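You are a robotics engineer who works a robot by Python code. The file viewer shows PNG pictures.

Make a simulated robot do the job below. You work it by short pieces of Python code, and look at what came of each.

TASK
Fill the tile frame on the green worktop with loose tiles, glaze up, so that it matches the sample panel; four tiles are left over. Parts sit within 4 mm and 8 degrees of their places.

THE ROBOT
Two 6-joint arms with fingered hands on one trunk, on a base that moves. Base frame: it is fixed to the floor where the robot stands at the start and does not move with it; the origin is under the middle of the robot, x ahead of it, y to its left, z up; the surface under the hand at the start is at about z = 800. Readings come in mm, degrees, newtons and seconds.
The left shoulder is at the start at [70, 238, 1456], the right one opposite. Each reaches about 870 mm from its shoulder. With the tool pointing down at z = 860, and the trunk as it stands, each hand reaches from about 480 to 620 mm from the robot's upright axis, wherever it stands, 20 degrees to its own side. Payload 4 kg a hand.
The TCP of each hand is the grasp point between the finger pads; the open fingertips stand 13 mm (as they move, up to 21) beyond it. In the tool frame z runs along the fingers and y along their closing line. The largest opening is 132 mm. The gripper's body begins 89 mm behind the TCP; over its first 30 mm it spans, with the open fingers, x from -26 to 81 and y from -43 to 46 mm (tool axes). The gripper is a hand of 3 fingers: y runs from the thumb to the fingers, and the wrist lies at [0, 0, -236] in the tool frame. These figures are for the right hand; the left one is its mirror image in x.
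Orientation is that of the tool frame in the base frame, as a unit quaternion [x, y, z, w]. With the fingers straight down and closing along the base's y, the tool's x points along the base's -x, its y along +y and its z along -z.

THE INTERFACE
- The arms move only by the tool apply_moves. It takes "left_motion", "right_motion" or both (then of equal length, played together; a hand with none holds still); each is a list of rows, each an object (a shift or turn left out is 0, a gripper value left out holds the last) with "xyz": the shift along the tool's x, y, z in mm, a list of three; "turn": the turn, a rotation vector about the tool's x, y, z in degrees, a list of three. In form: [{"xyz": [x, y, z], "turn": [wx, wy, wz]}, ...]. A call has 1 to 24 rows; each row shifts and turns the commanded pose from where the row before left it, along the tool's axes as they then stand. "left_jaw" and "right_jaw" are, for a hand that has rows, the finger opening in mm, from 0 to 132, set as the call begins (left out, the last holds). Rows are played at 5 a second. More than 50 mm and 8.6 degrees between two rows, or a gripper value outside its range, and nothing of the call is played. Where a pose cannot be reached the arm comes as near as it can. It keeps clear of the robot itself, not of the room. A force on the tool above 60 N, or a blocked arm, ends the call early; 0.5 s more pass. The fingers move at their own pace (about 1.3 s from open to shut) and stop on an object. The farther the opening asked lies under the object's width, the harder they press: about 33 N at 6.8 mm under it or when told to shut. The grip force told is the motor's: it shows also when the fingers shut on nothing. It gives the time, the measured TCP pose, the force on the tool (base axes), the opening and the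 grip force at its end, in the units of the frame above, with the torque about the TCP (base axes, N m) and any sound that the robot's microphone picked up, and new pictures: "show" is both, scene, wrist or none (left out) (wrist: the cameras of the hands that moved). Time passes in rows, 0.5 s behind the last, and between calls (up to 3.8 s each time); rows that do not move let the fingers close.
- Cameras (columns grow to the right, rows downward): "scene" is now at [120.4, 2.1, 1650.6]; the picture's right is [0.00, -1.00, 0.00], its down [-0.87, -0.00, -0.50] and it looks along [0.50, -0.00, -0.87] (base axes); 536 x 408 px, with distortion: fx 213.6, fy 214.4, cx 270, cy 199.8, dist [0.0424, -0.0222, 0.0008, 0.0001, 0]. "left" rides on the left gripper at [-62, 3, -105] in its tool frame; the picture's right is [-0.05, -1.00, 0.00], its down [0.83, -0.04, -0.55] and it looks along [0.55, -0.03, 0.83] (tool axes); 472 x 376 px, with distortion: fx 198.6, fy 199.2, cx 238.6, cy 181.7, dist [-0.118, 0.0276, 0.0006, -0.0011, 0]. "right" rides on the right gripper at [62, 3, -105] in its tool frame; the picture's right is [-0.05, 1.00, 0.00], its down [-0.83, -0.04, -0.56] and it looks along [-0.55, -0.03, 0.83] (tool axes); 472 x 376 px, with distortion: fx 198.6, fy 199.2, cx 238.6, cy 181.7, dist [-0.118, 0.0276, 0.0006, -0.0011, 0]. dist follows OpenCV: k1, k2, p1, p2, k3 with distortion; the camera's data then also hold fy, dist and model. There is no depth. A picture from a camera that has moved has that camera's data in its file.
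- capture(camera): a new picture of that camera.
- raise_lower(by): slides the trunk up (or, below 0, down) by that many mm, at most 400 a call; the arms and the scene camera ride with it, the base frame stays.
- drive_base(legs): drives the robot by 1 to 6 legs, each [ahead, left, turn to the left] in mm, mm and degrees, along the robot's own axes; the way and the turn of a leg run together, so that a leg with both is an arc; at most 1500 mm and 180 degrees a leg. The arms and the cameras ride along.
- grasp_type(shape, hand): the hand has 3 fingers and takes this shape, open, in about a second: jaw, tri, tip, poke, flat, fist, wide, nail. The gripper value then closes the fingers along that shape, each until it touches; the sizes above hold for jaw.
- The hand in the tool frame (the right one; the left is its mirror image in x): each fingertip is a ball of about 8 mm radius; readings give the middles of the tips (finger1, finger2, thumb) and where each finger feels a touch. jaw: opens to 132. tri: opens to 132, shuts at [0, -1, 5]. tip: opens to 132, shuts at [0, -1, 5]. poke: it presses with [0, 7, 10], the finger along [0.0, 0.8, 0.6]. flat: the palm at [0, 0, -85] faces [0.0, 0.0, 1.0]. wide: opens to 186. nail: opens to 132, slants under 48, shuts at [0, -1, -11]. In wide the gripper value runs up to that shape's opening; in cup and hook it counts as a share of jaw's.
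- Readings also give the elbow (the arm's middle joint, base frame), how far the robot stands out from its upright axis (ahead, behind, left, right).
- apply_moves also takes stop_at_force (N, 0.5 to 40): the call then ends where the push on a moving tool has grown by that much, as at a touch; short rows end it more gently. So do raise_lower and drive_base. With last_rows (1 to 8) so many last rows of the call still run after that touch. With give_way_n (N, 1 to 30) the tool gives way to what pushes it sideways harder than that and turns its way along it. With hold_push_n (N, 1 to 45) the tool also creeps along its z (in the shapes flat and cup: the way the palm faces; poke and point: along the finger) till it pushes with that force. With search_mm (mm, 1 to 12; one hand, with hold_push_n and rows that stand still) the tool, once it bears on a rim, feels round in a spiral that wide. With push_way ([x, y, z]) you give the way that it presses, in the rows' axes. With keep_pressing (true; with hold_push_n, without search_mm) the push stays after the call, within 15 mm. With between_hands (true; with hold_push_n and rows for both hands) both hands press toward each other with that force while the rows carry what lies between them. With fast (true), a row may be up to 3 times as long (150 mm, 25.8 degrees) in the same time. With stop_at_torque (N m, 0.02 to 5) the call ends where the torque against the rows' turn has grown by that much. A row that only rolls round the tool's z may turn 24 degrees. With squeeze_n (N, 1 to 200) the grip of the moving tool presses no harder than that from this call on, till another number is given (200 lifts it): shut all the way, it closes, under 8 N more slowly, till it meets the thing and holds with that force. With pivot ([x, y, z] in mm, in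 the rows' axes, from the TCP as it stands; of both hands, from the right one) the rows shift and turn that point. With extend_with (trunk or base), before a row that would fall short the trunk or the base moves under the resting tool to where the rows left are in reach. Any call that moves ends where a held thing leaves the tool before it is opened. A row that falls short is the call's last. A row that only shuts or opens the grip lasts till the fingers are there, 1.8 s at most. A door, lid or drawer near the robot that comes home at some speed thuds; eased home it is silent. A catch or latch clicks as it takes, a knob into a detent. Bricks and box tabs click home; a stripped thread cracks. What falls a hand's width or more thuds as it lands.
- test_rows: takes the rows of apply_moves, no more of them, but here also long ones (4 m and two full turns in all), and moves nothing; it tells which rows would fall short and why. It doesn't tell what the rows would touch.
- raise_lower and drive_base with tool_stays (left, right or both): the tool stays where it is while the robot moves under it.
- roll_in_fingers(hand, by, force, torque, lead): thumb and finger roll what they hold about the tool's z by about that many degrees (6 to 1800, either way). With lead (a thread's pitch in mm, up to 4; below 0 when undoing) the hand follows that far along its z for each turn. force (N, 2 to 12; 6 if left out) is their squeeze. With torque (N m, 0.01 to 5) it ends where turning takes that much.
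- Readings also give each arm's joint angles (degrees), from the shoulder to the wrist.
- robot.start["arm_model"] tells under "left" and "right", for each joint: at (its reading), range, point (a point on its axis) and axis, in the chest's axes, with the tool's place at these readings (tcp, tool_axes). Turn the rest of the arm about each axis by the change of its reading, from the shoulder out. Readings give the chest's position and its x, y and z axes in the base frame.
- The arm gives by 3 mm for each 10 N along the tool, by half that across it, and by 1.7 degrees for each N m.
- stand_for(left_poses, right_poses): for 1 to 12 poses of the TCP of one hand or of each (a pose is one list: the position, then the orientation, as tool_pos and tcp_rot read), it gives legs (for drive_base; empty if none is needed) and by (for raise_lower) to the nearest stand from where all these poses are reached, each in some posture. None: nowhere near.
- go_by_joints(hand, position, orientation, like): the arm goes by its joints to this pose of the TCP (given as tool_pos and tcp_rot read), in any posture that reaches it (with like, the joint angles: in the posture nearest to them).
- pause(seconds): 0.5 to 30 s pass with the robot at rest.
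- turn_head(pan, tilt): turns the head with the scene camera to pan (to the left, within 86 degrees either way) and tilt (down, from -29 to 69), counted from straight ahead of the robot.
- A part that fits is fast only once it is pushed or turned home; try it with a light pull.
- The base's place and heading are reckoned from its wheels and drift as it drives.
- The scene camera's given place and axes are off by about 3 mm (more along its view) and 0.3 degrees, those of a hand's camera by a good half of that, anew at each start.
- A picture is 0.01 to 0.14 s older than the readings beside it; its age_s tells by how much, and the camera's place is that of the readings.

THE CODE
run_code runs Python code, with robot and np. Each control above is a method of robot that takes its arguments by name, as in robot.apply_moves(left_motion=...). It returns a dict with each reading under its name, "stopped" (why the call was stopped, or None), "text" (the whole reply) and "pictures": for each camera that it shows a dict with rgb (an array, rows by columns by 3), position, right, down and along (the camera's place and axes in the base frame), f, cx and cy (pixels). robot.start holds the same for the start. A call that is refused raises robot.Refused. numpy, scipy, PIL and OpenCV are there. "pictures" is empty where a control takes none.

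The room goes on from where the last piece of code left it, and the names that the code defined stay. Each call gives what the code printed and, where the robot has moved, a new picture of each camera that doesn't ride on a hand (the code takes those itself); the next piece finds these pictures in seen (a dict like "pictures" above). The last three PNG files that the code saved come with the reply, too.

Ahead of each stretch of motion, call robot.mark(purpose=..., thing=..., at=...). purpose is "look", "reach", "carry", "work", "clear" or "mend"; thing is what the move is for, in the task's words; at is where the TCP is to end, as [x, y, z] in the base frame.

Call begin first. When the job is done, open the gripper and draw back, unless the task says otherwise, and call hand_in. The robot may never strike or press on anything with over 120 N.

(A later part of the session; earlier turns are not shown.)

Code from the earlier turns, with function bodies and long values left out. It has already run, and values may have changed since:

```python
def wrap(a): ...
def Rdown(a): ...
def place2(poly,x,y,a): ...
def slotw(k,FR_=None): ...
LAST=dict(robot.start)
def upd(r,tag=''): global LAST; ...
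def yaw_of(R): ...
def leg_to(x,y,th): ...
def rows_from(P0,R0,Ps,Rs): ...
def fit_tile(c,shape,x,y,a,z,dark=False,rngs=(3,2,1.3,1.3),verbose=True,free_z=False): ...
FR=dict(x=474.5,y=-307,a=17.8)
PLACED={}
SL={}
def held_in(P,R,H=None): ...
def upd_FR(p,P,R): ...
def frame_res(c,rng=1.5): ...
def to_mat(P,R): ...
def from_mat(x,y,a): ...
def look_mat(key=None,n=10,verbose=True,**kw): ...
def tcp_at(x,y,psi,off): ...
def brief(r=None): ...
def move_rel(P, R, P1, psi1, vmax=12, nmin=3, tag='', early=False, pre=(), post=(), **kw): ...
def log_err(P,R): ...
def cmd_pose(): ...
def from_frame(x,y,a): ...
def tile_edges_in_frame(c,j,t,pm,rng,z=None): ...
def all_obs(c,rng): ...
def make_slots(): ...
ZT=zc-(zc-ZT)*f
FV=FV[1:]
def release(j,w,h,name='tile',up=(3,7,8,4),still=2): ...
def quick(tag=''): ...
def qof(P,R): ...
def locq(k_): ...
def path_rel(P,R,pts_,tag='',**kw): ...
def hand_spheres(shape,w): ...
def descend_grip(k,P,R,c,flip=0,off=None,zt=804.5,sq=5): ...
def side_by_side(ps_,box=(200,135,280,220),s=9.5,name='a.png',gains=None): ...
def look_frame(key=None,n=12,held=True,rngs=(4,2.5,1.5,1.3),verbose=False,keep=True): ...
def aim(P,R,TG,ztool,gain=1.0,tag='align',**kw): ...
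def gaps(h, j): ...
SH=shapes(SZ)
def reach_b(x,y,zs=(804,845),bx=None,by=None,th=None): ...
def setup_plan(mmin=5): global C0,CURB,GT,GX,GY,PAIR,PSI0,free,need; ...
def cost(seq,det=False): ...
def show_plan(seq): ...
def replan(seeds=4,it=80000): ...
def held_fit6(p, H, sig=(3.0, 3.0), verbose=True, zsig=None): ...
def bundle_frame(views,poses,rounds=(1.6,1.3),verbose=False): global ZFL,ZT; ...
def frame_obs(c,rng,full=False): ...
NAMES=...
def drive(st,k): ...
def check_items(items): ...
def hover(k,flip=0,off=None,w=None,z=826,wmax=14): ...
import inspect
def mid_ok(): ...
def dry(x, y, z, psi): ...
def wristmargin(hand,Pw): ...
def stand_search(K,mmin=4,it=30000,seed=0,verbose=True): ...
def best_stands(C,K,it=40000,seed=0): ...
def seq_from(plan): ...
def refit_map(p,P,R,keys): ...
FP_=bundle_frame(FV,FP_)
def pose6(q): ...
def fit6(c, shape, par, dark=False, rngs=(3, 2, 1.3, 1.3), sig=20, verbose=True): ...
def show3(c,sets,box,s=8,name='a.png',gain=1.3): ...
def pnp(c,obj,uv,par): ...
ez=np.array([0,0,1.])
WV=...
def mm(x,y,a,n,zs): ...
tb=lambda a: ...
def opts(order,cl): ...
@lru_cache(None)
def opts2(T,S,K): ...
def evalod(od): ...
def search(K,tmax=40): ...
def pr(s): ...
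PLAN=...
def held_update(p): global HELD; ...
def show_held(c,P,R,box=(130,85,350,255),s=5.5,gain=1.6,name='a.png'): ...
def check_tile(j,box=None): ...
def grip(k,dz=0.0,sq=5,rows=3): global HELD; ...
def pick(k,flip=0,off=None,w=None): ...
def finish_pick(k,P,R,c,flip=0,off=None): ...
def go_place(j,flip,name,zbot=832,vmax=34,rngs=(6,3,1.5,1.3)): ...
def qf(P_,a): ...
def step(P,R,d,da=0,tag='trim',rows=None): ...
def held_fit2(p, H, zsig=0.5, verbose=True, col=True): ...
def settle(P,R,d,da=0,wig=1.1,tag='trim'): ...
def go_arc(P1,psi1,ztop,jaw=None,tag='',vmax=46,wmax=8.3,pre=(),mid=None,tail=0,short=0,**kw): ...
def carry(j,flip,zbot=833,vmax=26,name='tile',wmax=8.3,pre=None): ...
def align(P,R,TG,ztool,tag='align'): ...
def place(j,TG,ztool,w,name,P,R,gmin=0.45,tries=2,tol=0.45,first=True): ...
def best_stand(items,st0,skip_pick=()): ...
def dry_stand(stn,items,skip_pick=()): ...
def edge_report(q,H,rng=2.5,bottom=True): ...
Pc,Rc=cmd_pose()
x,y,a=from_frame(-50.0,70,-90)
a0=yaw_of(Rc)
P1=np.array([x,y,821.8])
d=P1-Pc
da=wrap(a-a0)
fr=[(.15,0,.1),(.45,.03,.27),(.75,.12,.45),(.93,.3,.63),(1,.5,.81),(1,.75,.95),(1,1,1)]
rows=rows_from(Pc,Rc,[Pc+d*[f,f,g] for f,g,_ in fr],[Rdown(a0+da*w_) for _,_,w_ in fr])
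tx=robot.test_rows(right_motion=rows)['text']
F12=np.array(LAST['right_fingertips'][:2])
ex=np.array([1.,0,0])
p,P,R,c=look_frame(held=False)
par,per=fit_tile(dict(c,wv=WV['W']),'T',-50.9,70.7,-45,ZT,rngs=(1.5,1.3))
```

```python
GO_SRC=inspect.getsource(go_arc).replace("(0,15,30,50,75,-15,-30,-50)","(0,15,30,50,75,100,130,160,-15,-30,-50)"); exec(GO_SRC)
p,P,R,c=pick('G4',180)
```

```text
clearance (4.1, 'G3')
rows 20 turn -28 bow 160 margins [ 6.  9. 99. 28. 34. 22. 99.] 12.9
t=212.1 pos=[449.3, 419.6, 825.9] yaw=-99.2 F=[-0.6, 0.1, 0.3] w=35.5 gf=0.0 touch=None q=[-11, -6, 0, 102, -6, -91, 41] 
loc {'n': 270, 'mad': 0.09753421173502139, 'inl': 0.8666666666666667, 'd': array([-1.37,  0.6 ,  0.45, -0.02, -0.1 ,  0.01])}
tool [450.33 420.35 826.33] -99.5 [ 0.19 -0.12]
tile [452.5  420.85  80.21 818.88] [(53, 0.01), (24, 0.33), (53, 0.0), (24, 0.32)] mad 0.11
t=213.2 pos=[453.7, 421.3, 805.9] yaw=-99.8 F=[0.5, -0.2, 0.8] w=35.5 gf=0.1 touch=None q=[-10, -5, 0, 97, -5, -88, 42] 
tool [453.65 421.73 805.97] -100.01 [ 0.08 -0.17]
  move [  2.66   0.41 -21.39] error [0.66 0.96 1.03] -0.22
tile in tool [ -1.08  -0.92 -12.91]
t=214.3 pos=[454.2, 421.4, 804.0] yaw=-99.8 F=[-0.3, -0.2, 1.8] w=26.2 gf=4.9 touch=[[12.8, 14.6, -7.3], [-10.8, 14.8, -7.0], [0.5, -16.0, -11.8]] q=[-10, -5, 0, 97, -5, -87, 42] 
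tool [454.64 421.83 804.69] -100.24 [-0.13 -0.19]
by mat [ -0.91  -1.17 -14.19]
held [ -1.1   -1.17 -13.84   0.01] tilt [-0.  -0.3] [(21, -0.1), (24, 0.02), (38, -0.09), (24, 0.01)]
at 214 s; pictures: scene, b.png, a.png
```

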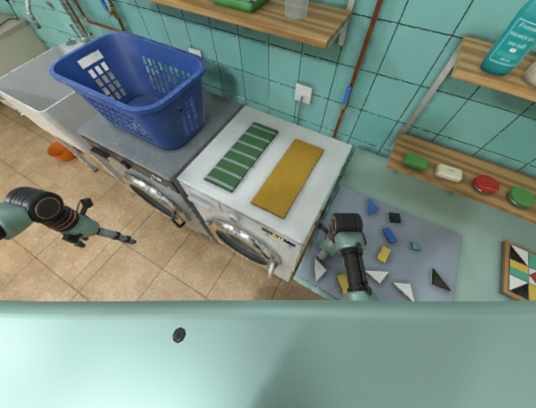

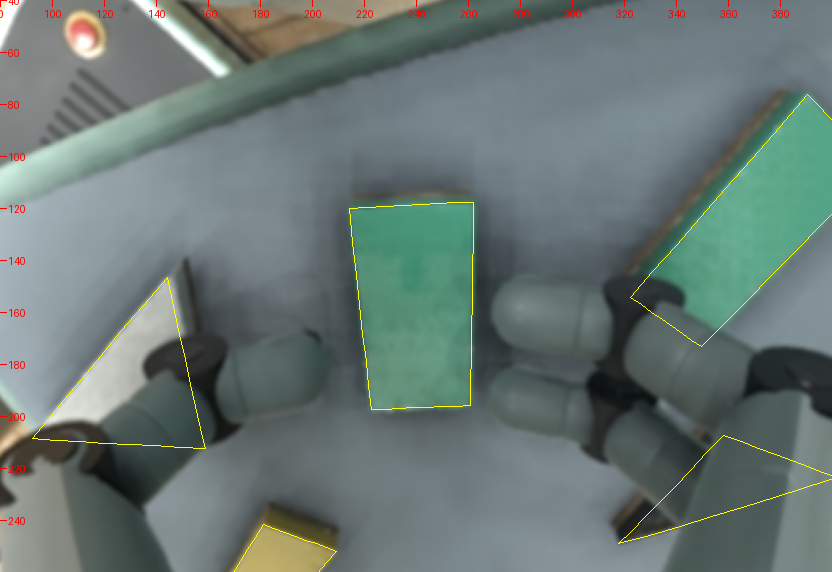

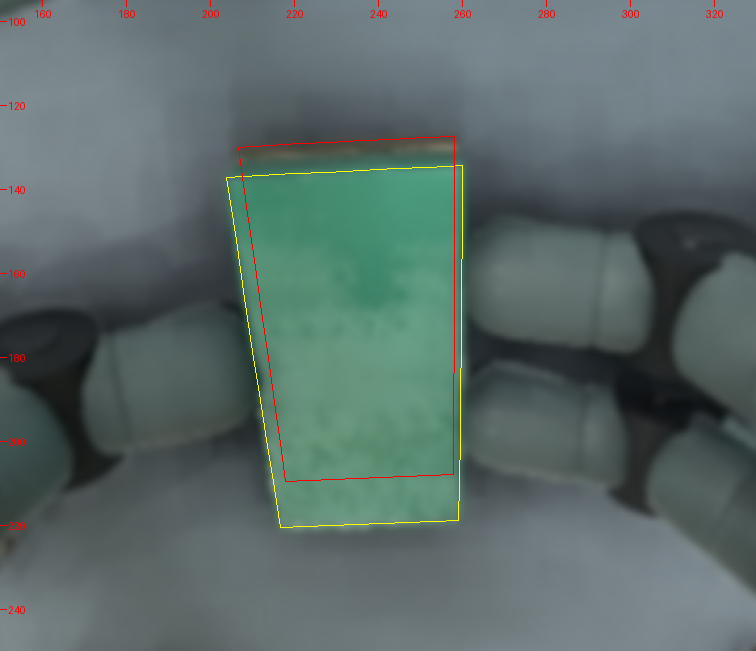

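```python
s=slotw('G@3'); robot.mark(purpose='carry',thing=NAMES['G'],at=[float(s[0]),float(s[1]),814.])
r=upd(robot.apply_moves(right_motion=[{'xyz':[0,0,-z]} for z in (3,8,10,6)]),'lift'); brief(); assert not r['stopped']
r=upd(robot.drive_base(legs=[leg_to(*PLAN[2][0])]),'drive'); brief(); print(r['robot x, y, heading']); assert not r['stopped'],r['stopped']
assert mid_ok()
check_items([(k,j,f1,f2,0,0) for k,j,f1,f2 in PLAN[2][1]])
r=carry('G@3',0,zbot=830,vmax=38,wmax=12,name=NAMES['G'],pre=[]); assert not r['stopped']
p,P,R,c=look_frame('G@3h',rngs=(12,9,6,3,1.5,1.3)); print(FR)
show_held(c,P,R,box=(60,0,420,280),s=3.3,gain=1.3)
```

```text
t=215.5 pos=[453.1, 419.9, 830.6] yaw=-100.0 F=[1.1, 0.4, -0.7] w=24.0 gf=4.6 touch=[[12.4, 12.8, -10.8], [-11.8, 13.3, -10.7], [0.5, -15.9, -11.7]] q=[-10, -6, 0, 102, -6, -92, 42] 
t=217.8 pos=[404.0, 245.6, 829.9] yaw=-96.2 F=[0.7, 0.8, -0.8] w=24.0 gf=4.8 touch=[[12.4, 13.0, -9.9], [-11.9, 12.3, -11.0], [-0.5, -15.8, -12.0]] q=[-10, -6, 0, 102, -6, -92, 42] 
[-10.8, 198.2, 36.8]
held [ -0.69  -1.42 -13.86   0.14] tilt [-0.  -0.6] [(20, -0.07), (3, 0.4), (39, -0.11), (24, 0.11)]
G4 G@3 [(1, np.float64(-1.6)), (1, np.float64(-2.9)), (3, np.float64(29.0)), (0, np.float64(26.2))]
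G3 G@0 [(1, np.float64(5.3)), (1, np.float64(4.7)), (0, np.float64(30.9)), (0, np.float64(19.2))]
B3 B@2 [(1, np.float64(12.3)), (1, np.float64(12.1)), (0, np.float64(24.5)), (0, np.float64(10.3))]
Y4 Y@3 [(1, np.float64(9.1)), (1, np.float64(8.4)), (0, np.float64(30.2)), (0, np.float64(16.2))]
rows 19 turn 24 bow 15 margins [ 10.   9.  99.  36.  58.  23. 127.] 13.8
t=222.0 pos=[512.3, -355.4, 827.6] yaw=-73.2 F=[0.1, 0.0, 0.5] w=23.4 gf=4.9 touch=[[10.9, 12.6, -11.7], [-11.8, 11.9, -10.7], [0.0, -16.3, -12.7]] q=[-36, 62, 0, 41, 105, -48, -44] 
held [ -1.06  -2.   -13.57  -0.27] tilt [ 0.1 -0.5] [(18, -0.35), (9, 0.13), (34, -0.42), (14, 0.08)]
tool [ 17.2  -59.97 827.16] -91.46 [-0.06 -0.12] tile [ 15.19 -60.95 -91.73 840.73] n=154 inl=0.96 d=[-0.09  1.99  0.1 ]
{'x': np.float64(476.6921238790406), 'y': np.float64(-303.63419570838295), 'a': np.float64(18.2947306627255)}
at 222 s; pictures: scene, a.png
```

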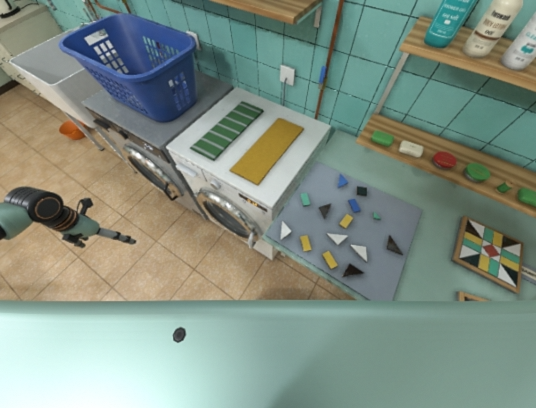

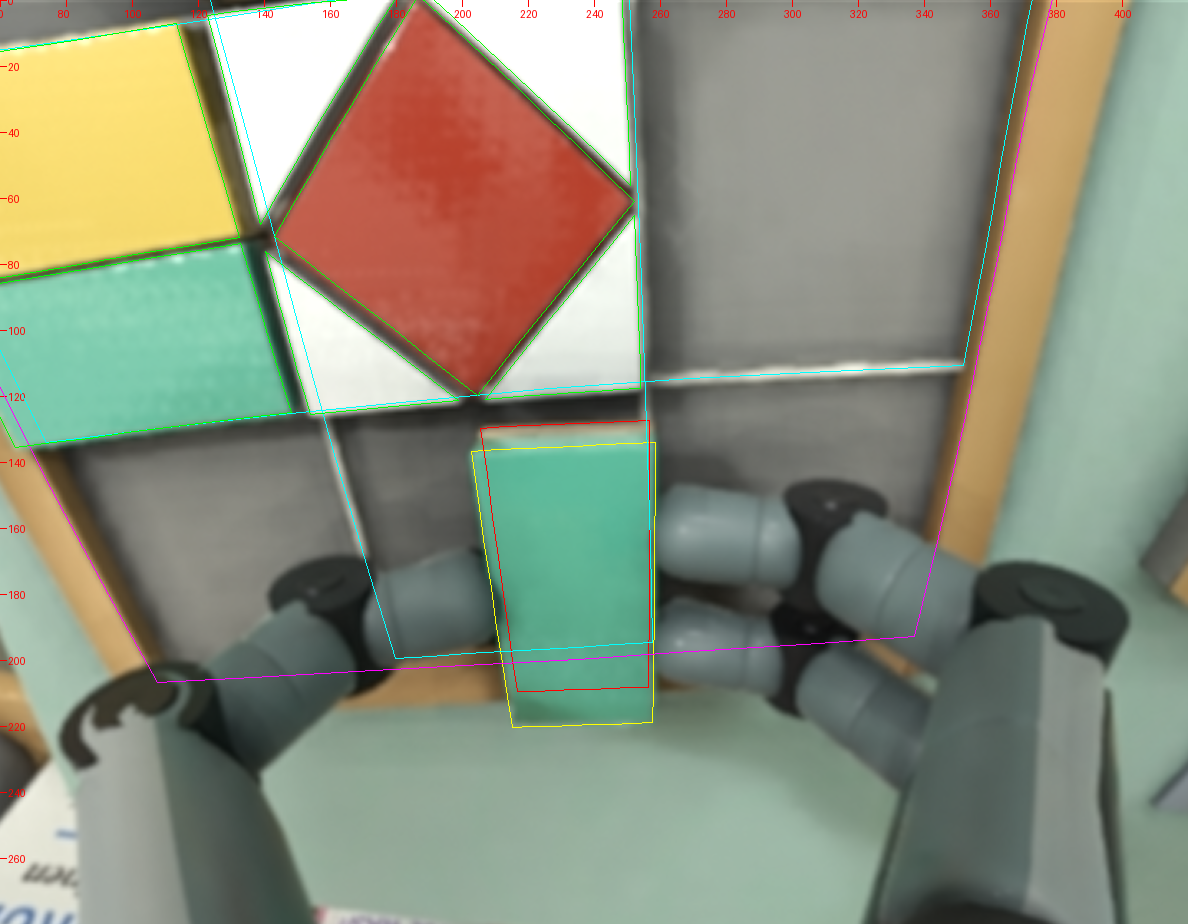

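```python
t=PLACED['R@0']; cc=dict(c,wv=WV['R']); par,per=fit_tile(cc,'Q',t['x'],t['y'],t['a'],ZT,rngs=(2,1.3,1.3)); fit6(cc,'Q',[par[0],par[1],ZT,par[2],0,0],rngs=(1.3,1.3),sig=6); t.update(x=par[0],y=par[1],a=par[2])
ALIGN_SRC=inspect.getsource(align).replace("tag='align'):","tag='align',**kw):").replace("rows_from(Pc,Rc,Ps,Rs))","rows_from(Pc,Rc,Ps,Rs),**kw)"); exec(ALIGN_SRC)
s=SL['G@3']; TG=(s['x']-.2,s['y'],-90)
p,P,R,c,h=align(P,R,(TG[0],TG[1],TG[2]-.9),818.3); print(gaps(h,'G@3'))
p,P,R,c,h=align(P,R,TG,812.9,squeeze_n=2.5); g=gaps(h,'G@3'); print(g,LAST['right_fingertips'])
show_held(c,P,R,s=4.5,gain=1.3)
```

```text
tile [  0.89  -0.61  44.92 822.58] [(35, -0.1), (35, -0.7), (35, -0.9), (35, -0.1)] mad 0.31
[  0.59  -0.34 821.11  44.89  -0.5    0.32] [(35, -0.0), (35, -0.0), (35, 0.02), (35, -0.01)]
top [[0.6, 27.9, 820.9], [-27.6, -0.3, 821.3], [0.5, -28.5, 821.4], [28.8, -0.4, 821.0]]
bot [[0.6, 27.8, 810.2], [-27.7, -0.4, 810.6], [0.5, -28.6, 810.7], [28.7, -0.5, 810.3]]
t=223.0 pos=[509.0, -354.3, 817.6] yaw=-72.5 F=[-0.2, 0.4, -1.1] w=23.6 gf=5.2 touch=[[12.3, 11.6, -10.7], [-11.5, 11.5, -11.2], [0.2, -16.6, -12.4]] q=[-32, 61, 0, 38, 102, -49, -46] 
held [ -1.2   -1.61 -13.17   0.04] tilt [ 0.1 -0.2] [(19, -0.2), (24, 0.0), (39, -0.3), (24, 0.05)]
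tool [ 15.29 -59.03 817.98] -90.74 [-0.21 -0.16] tile [ 13.71 -60.17 -90.7  831.16] n=144 inl=0.97 d=[ 0.99 -0.91 -0.26]
  move [-0.72  0.04 -8.86] error [-1.19  0.91 -0.32] -0.11
  off target [-0.76  0.8   0.2 ]
{'+x': 1.46, '-y': 1.38, '+y': -0.22}
t=223.8 pos=[510.3, -355.7, 812.8] yaw=-71.9 F=[-0.3, 0.4, 0.4] w=23.0 gf=2.1 touch=[[12.2, 11.6, -10.5], [-11.1, 11.5, -10.3], [0.0, -16.4, -12.4]] q=[-28, 59, 0, 34, 100, -50, -48] 
held [ -1.24  -1.57 -12.95  -0.08] tilt [0.1 0.3] [(19, -0.2), (24, -0.04), (39, -0.21), (24, -0.01)]
tool [ 16.58 -60.44 812.83] -90.13 [-0.22 -0.19] tile [ 15.06 -61.64 -90.21 825.79] n=151 inl=0.97 d=[-0.29  0.66  0.05]
  move [ 0.79 -0.74 -5.08] error [ 0.5  -0.67 -0.07] -0.09
  off target [ 0.58 -0.66 -0.21]
{'+x': 0.36, '-y': 0.04, '+y': 1.36} [[11.9, 19.1, -10.7], [-12.3, 18.8, -10.7], [0.1, -23.3, -12.1]]
at 224 s; pictures: scene, a.png
```

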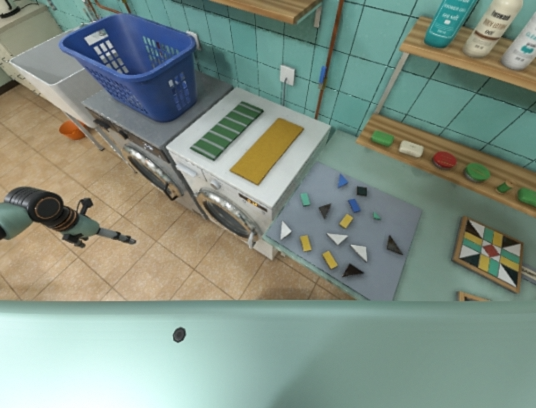

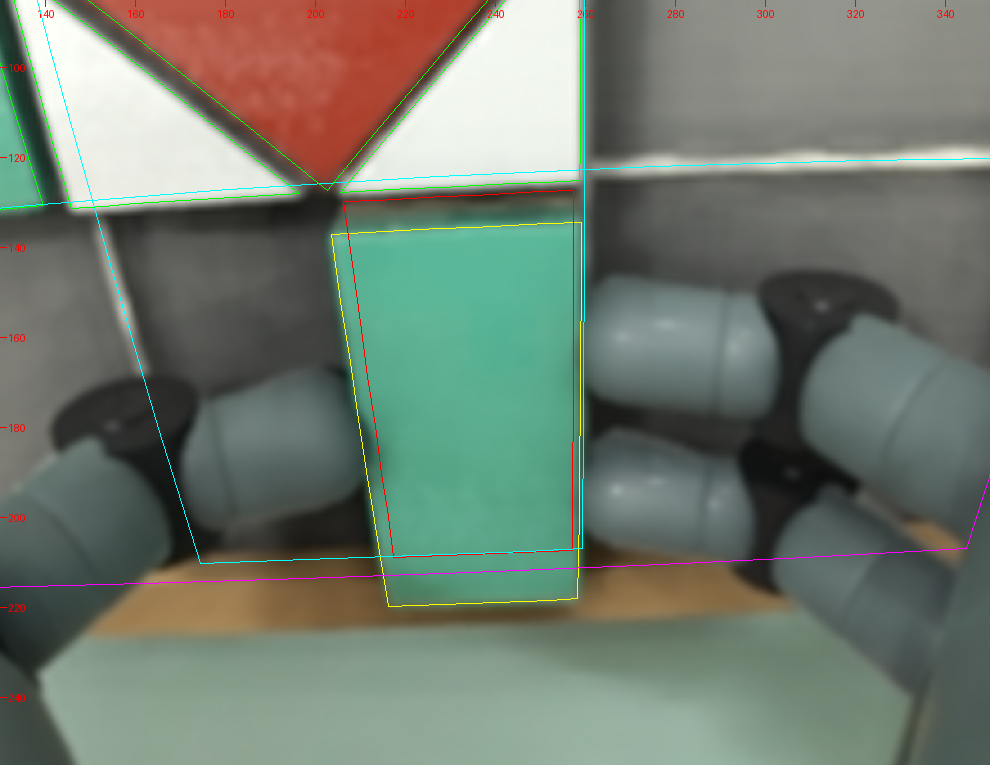

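```python
p,P,R,c,h=align(P,R,(h[0]-.5,h[1]+.45,-90),812.4,tag='trim'); g=gaps(h,'G@3'); print(g)
if g['+x']>0.45 and g['+y']>0.3 and g['+x']<1.5: p,P,R,c=release('G@3',35,h,name=NAMES['G'])
```

```text
t=224.7 pos=[510.3, -355.5, 812.3] yaw=-71.5 F=[0.1, 0.1, 0.0] w=23.2 gf=2.6 touch=[[12.6, 12.5, -10.5], [-11.1, 11.2, -11.0], [-0.1, -16.3, -12.0]] q=[-28, 59, 0, 34, 100, -50, -49] 
held [ -1.32  -1.59 -12.92  -0.06] tilt [0.1 0.3] [(20, -0.21), (24, -0.0), (39, -0.2), (24, -0.01)]
tool [ 16.34 -60.35 812.33] -89.72 [-0.04 -0.11] tile [ 14.76 -61.65 -89.78 825.26] n=149 inl=0.97 d=[ 0.1  -0.28  0.25]
  move [-0.46  0.5  -0.43] error [ 0.21 -0.41 -0.07] 0.2
  off target [ 0.21 -0.46  0.22]
{'+x': 0.65, '-y': 0.02, '+y': 1.38}
t=227.2 pos=[511.6, -355.1, 833.9] yaw=-71.6 F=[0.9, 0.2, -0.1] w=34.6 gf=0.1 touch=None q=[-40, 64, 0, 43, 108, -47, -45] 
tool [ 16.07 -60.31 834.54] -89.72 [-0.08 -0.18] tile  n=160 inl=0.94 d=[-0.54  0.21  0.04]
tile [ 14.62 -61.37 -89.86 822.58] [(53, -0.19), (24, -0.1), (53, -0.21), (24, -0.0)] mad 0.2
[ 14.58 -61.82 821.58 -89.81  -0.66  -0.58] [(53, -0.01), (24, 0.01), (53, -0.0), (24, -0.01)]
top [[28.7, -90.5, 822.1], [28.5, -33.0, 821.4], [0.5, -33.1, 821.1], [0.7, -90.6, 821.8]]
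bot [[28.8, -90.7, 811.4], [28.6, -33.1, 810.7], [0.6, -33.2, 810.4], [0.8, -90.7, 811.1]]
off slot [-0.05 -0.4   0.14] shift in tool [ 0.28 -0.14 -0.08] {'+x': 0.83, '-y': 0.32, '+y': 1.12}
at 227 s; pictures: scene, a.png
```

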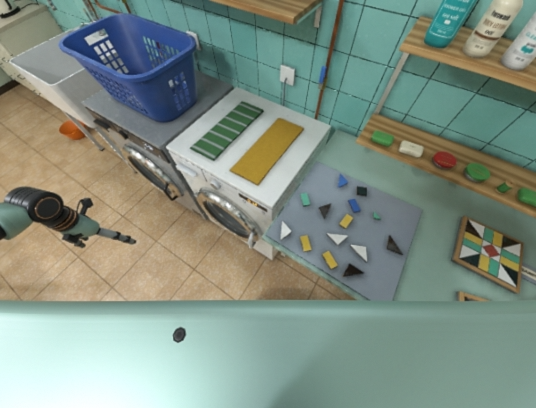

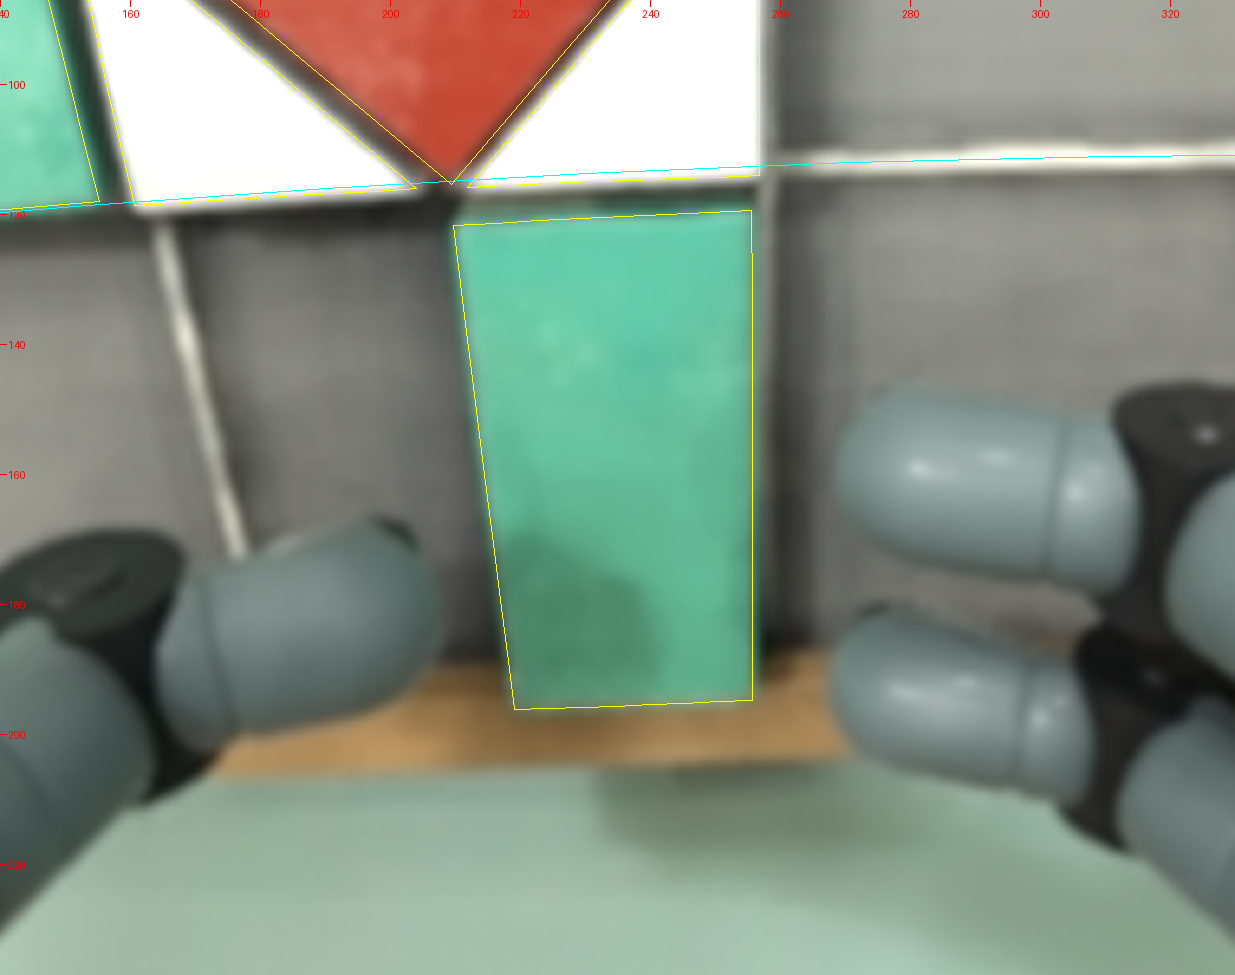

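```python
p,P,R,c=pick('B3',0)
```

```text
clearance (8.0, 'G3')
rows 18 turn 82 bow 0 margins [ 10.  12.  99.  39.  54.  23. 109.] 12.1
t=231.4 pos=[541.0, 339.7, 827.5] yaw=10.8 F=[0.0, -0.6, 0.6] w=36.6 gf=0.1 touch=None q=[21, -2, 0, 65, -2, -86, -63] 
loc {'n': 279, 'mad': 0.10454068390149152, 'inl': 0.8637992831541219, 'd': array([ 0.41,  0.56, -0.33, -0.  ,  0.09,  0.08])}
tool [540.89 340.2  827.36] 10.43 [-0.06 -0.22]
tile [542.35 334.56  10.46 818.88] [None, (25, -0.0), (52, -0.0)] mad 0.1
t=232.6 pos=[541.5, 336.4, 806.0] yaw=10.8 F=[-0.6, -1.3, 2.4] w=37.2 gf=0.2 touch=[[10.7, 21.7, -3.0], [-11.1, 22.0, -3.5], None] q=[22, -2, 0, 60, -2, -81, -63] 
tool [542.76 337.49 805.49] 10.35 [ 0.05 -0.16]
  move [  0.91  -2.69 -21.96] error [ 0.96 -0.02  0.09] -0.11
tile in tool [  0.79  -3.01 -13.39]
t=233.7 pos=[542.5, 338.3, 803.8] yaw=10.7 F=[0.4, 2.4, 4.7] w=30.0 gf=4.8 touch=[[10.2, 17.4, -5.5], [-8.2, 17.1, -8.6], [0.2, -18.3, -10.4]] q=[22, -2, 0, 59, -2, -81, -63] 
tool [542.89 337.86 804.54] 10.33 [ 0.13 -0.  ]
by mat [  0.59  -3.47 -14.34]
held [  0.29  -3.57 -14.06  -1.31] tilt [-0.2  0.1] [(31, -0.13), (34, -0.02), (39, 0.0)]
at 234 s; pictures: scene, b.png, a.png
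```

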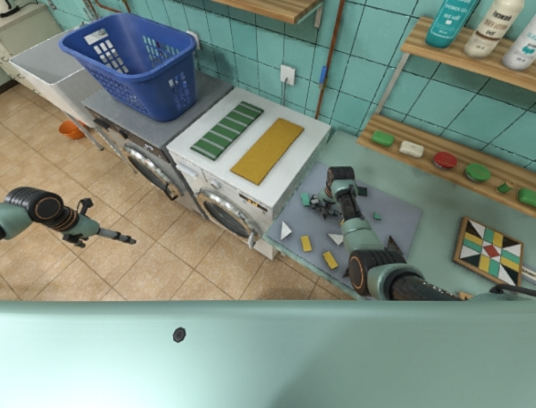

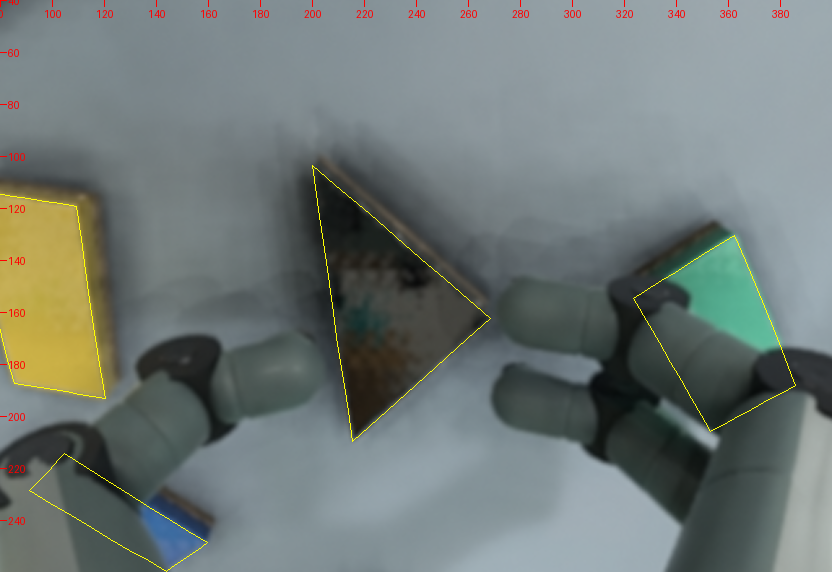

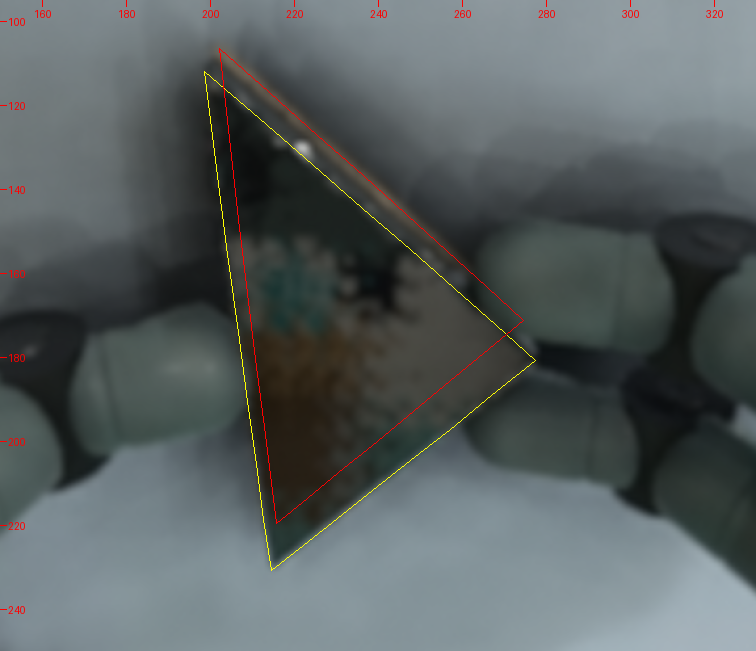

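```python
def place(j,TG,ztool,w,name,P,R,gmin=0.45,tries=2,tol=0.45,first=True,sq=2.5,ok=None):
    for i in range(tries):
        f=first and i==0
        if f: p,P,R,c,h=align(P,R,TG,ztool,squeeze_n=sq)
        else:
            h=held_in(P,R); T2=(h[0]+.8*(TG[0]-h[0]),h[1]+.8*(TG[1]-h[1]),TG[2]); p,P,R,c,h=align(P,R,T2,ztool if abs(P[2]-ztool)>0.9 else P[2],tag='trim')
        g=gaps(h,j); print(g)
        if LAST['stopped'] or abs(LAST['right_contact_force'][2])>4: print('CHECK'); break
        if min(g.values())>=gmin and np.hypot(h[0]-TG[0],h[1]-TG[1])<tol and abs(wrap(h[2]-TG[2]))<.4 and (ok is None or ok(g)):
            show_held(c,P,R,name='b.png',s=4); return release(j,w,h,name=name)+(None,)
    show_held(c,P,R); return p,P,R,c,h
p,P,R,c=go_place('B@2',0,NAMES['B'],zbot=830,vmax=40)
s=SL['B@2']; TG=(s['x']-.5,s['y']+.5,-135)
p,P,R,c,h=place('B@2',TG,817.2,39,NAMES['B'],P,R,gmin=0.85,tries=2,tol=0.55)
```

```text
rows 25 turn -126 bow 50 margins [ 11.  12.  99.  39.  46.  27. 109.] 9.8
t=236.8 pos=[553.1, 26.7, 829.2] yaw=-41.0 F=[-0.6, -0.1, -0.5] w=28.2 gf=4.8 touch=[[7.0, 16.9, -7.9], [-7.2, 16.3, -7.7], [-0.8, -17.1, -11.5]] q=[-12, 41, 0, 88, 42, -76, -13] 
held [  0.65  -3.38 -13.89  -1.53] tilt [-0.6 -0.3] [(23, 0.09), (51, 0.11), (38, 0.01)]
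t=240.5 pos=[451.4, -388.9, 827.6] yaw=-114.1 F=[0.2, -0.1, -0.6] w=28.2 gf=5.2 touch=[[7.2, 17.6, -7.6], [-7.3, 15.8, -8.7], [1.0, -17.3, -12.0]] q=[-49, 63, 0, 44, 121, -42, -12] 
held [  0.71  -3.37 -13.87  -1.72] tilt [-1.5 -0.2] [(36, 0.1), (52, 0.1), (38, -0.01)]
tool [-49.83 -73.54 826.41] -132.37 [ 0.04 -0.07] tile [ -51.86  -70.73 -134.1   840.28] n=150 inl=0.91 d=[-0.11  0.04 -0.19]
{'-x': 1.35, '+x': 1.32, '-y': 0.38, '+y': 1.4}
t=241.6 pos=[453.2, -388.1, 817.8] yaw=-115.1 F=[-0.3, 0.0, -0.6] w=27.1 gf=1.9 touch=[[6.8, 17.3, -8.3], [-6.9, 17.0, -9.4], [-0.2, -18.7, -12.1]] q=[-44, 60, 0, 40, 116, -44, -12] 
held [  0.79  -3.65 -13.26  -1.8 ] tilt [-0.5  0.5] [(37, -0.0), (45, -0.19), (37, -0.11)]
tool [-48.62 -73.25 816.71] -133.37 [0.04 0.01] tile [ -50.74  -70.17 -135.17  829.96] n=171 inl=0.88 d=[ 0.27 -0.32 -0.31]
  move [ 0.31  0.27 -9.21] error [ 0.91  0.02 -0.49] -0.09
  off target [ 0.76  0.28 -0.17]
{'-x': 2.12, '+x': 0.38, '-y': 1.47, '+y': 1.19}
t=242.5 pos=[452.9, -388.0, 818.2] yaw=-115.1 F=[0.1, 0.6, -0.7] w=27.1 gf=2.9 touch=[[7.4, 17.2, -7.9], [-7.0, 15.3, -9.1], [0.0, -18.2, -11.9]] q=[-44, 60, 0, 40, 117, -44, -12] 
held [  0.78  -3.66 -13.26  -1.83] tilt [-0.4  0.5] [(36, 0.0), (43, -0.1), (37, -0.1)]
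tool [-48.91 -73.12 817.13] -133.4 [-0.05 -0.  ] tile [ -51.02  -70.03 -135.22  830.4 ] n=178 inl=0.89 d=[-0.02 -0.04 -0.32]
  move [-0.61 -0.22  0.  ] error [0.32 0.35 0.43] -0.2
  off target [ 0.33  0.36 -0.22]
{'-x': 1.82, '+x': 0.62, '-y': 1.59, '+y': 1.07}
at 242 s; pictures: scene, a.png
```

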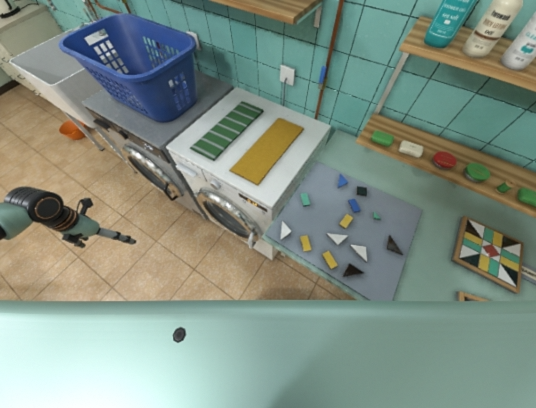

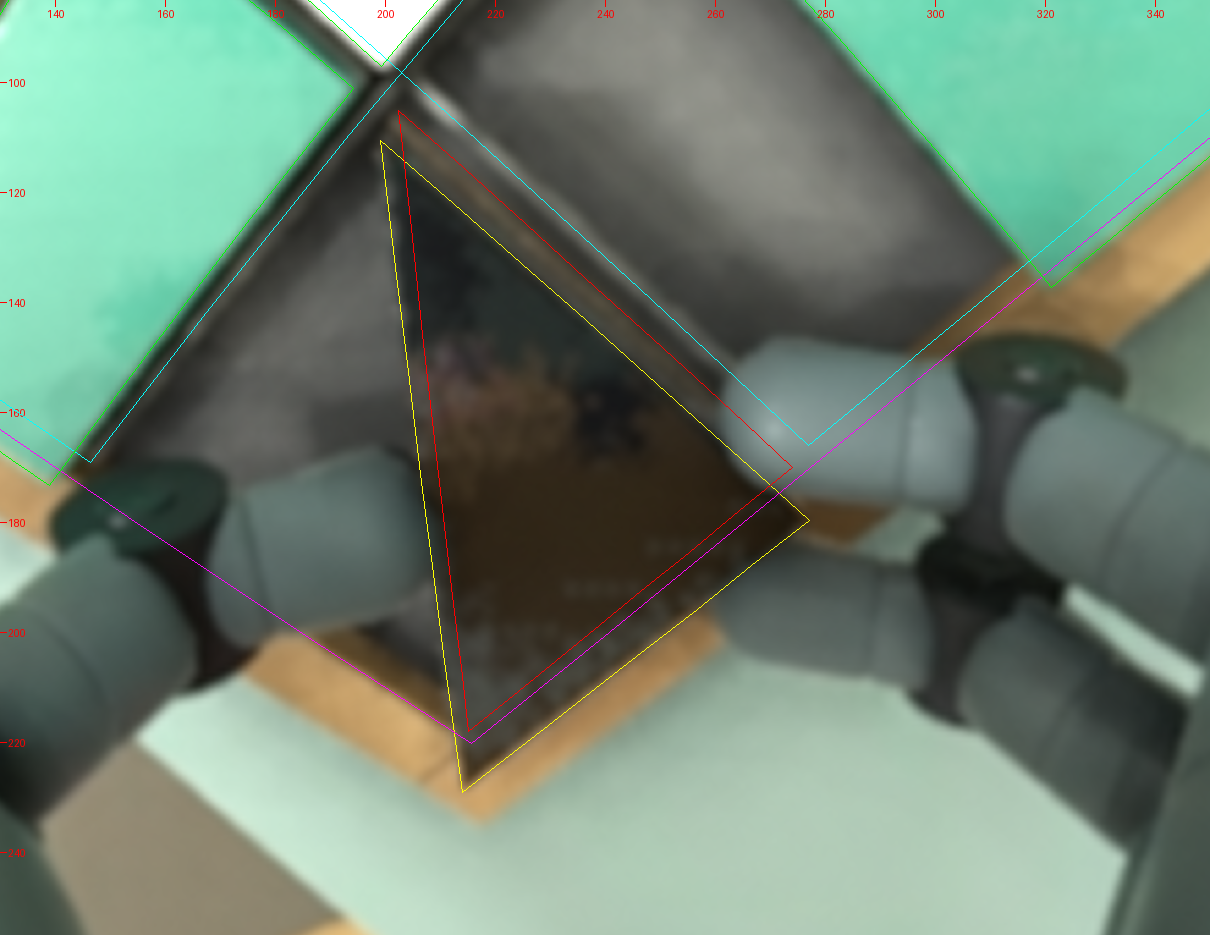

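```python
TG=(s['x']-.6,s['y']+.75,-135)
p,P,R,c,h=place('B@2',TG,817.0,39,NAMES['B'],P,R,gmin=0.85,tries=1,tol=0.65,first=False)
```

```text
t=243.3 pos=[451.5, -388.4, 816.3] yaw=-115.1 F=[0.3, 0.3, -1.0] w=27.1 gf=2.7 touch=[[6.7, 17.1, -8.4], [-7.1, 16.1, -8.3], [-0.4, -17.4, -12.3]] q=[-44, 60, 0, 39, 116, -44, -12] 
held [  0.87  -3.61 -13.31  -1.93] tilt [-0.3  0.4] [(37, 0.07), (42, -0.11), (37, -0.1)]
tool [-49.89 -73.89 816.51] -133.37 [-0.13  0.09] tile [ -51.89  -70.8  -135.31  829.83] n=168 inl=0.88 d=[ 0.36 -0.48  0.29]
  move [-0.44 -0.12  0.  ] error [-0.54 -0.65 -0.62] -0.2
  off target [-0.4  -0.63 -0.31]
{'-x': 0.93, '+x': 1.44, '-y': 0.8, '+y': 1.86}
at 243 s; pictures: scene, a.png
```

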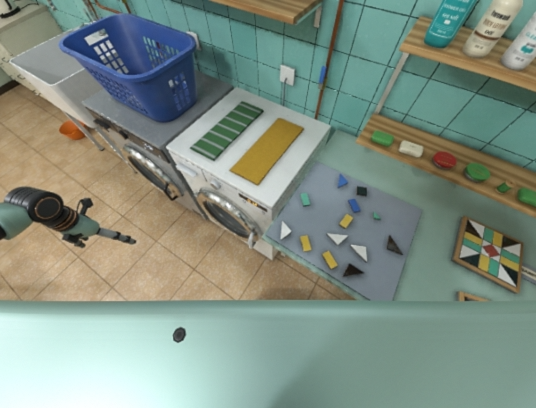

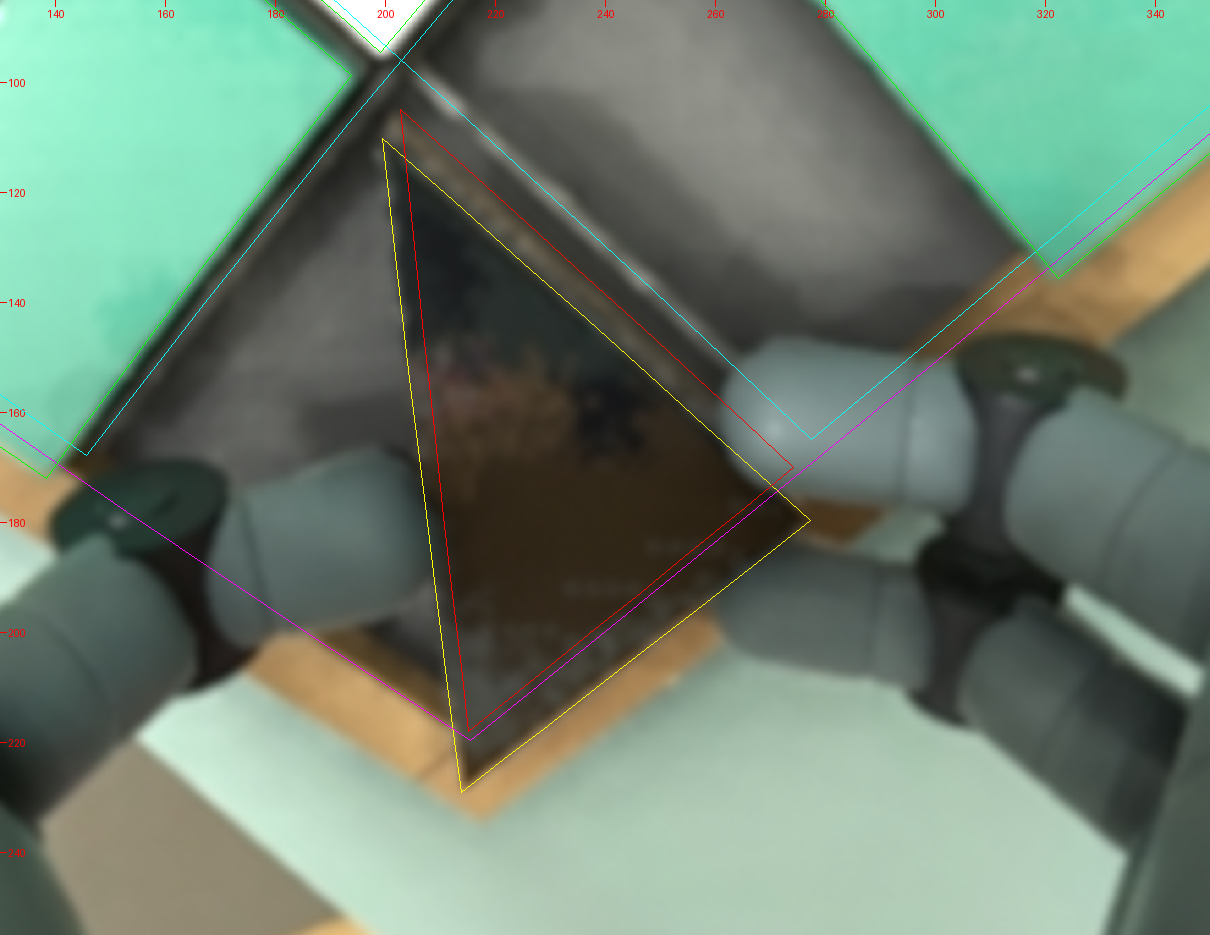

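```python
p,P,R,c=release('B@2',39,h,name=NAMES['B'])
```

```text
t=245.8 pos=[453.1, -388.8, 837.9] yaw=-115.1 F=[0.2, -0.9, -0.5] w=37.5 gf=0.1 touch=None q=[-54, 65, 0, 47, 126, -41, -11] 
tool [-48.64 -74.58 838.35] -133.34 [-0.22 -0.08] tile  n=192 inl=0.89 d=[ 0.23 -0.16  0.29]
tile [ -50.77  -70.87 -135.2   822.58] [(52, 0.0), (57, 0.19), (52, 0.1)] mad 0.1
[ -50.62  -70.72  823.19 -135.31    0.48    0.36] [(52, -0.01), (56, -0.0), (52, -0.01)]
top [[-31.9, -89.6, 822.9], [-31.6, -33.3, 823.4], [-88.3, -89.3, 823.3]]
bot [[-32.0, -89.5, 812.2], [-31.7, -33.2, 812.7], [-88.4, -89.2, 812.6]]
off slot [ 0.23  0.08 -0.2 ] shift in tool [0.71 0.86 0.11] {'-x': 2.08, '+x': 0.39, '-y': 0.76, '+y': 1.9}
at 246 s; pictures: scene, a.png
```

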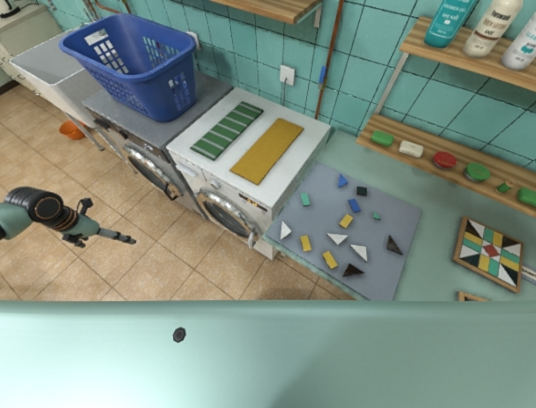

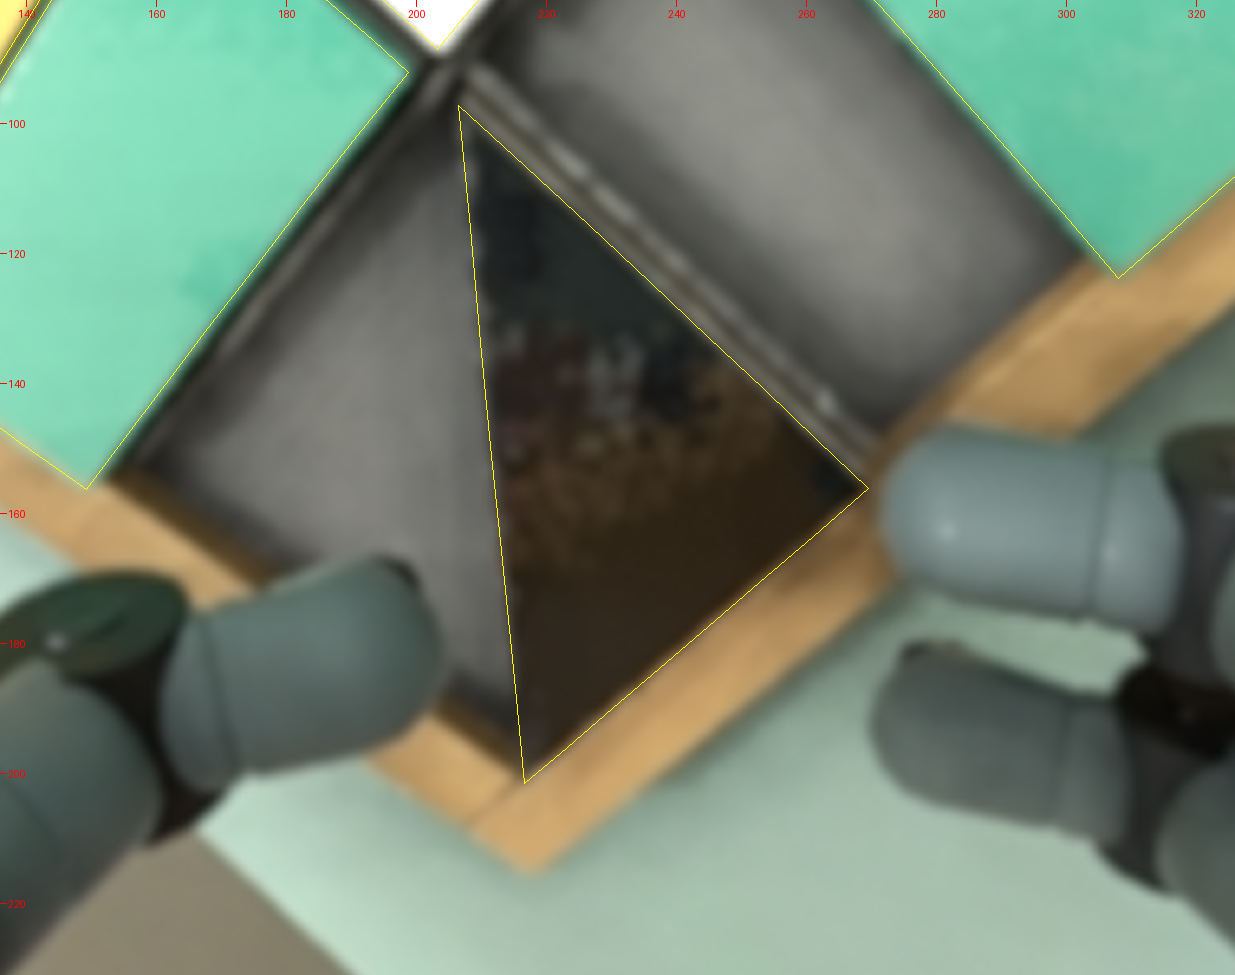

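```python
p,P,R,c=pick('Y4',180)
```

```text
clearance (14.5, 'W2')
rows 17 turn -3 bow 130 margins [  8.   9.  99.  36.  39.  22. 102.] 12.5
t=249.6 pos=[374.8, 220.5, 827.6] yaw=-117.7 F=[0.9, 0.5, -0.2] w=37.2 gf=0.0 touch=None q=[-17, -6, 0, 107, -5, -90, 63] 
loc {'n': 279, 'mad': 0.09857998734803584, 'inl': 0.9390681003584229, 'd': array([1.76, 1.27, 0.38, 0.1 , 0.02, 0.17])}
tool [376.66 222.75 827.44] -117.82 [ 0.02 -0.09]
tile [374.39 221.66  61.94 818.88] [(53, -0.0), (24, 0.21), (53, 0.0), (24, 0.08)] mad 0.1
t=250.8 pos=[372.9, 220.9, 805.3] yaw=-117.7 F=[0.5, -0.3, 1.5] w=36.9 gf=0.0 touch=[None, [-11.1, 21.6, -2.0], [0.0, -28.0, -1.9]] q=[-17, -6, 0, 103, -5, -86, 63] 
tool [372.7  223.52 805.61] -118.03 [-0.04 -0.02]
  move [ -1.82  -1.32 -22.16] error [-2.13  2.1   0.33] 0.02
tile in tool [ -0.77   2.36 -13.27]
t=251.9 pos=[371.8, 221.0, 803.9] yaw=-117.7 F=[-0.2, 0.1, 2.6] w=25.1 gf=4.9 touch=[[11.7, 13.5, -8.4], [-10.9, 13.8, -8.6], [0.0, -17.0, -11.8]] q=[-17, -6, 0, 103, -5, -86, 63] 
tool [372.76 223.33 804.8 ] -118.04 [-0.13  0.03]
by mat [ -0.64   0.76 -14.08]
held [   4.85 -310.38  -14.2    -1.  ] tilt [ 0. -0.] []
at 252 s; pictures: scene, b.png, a.png
```

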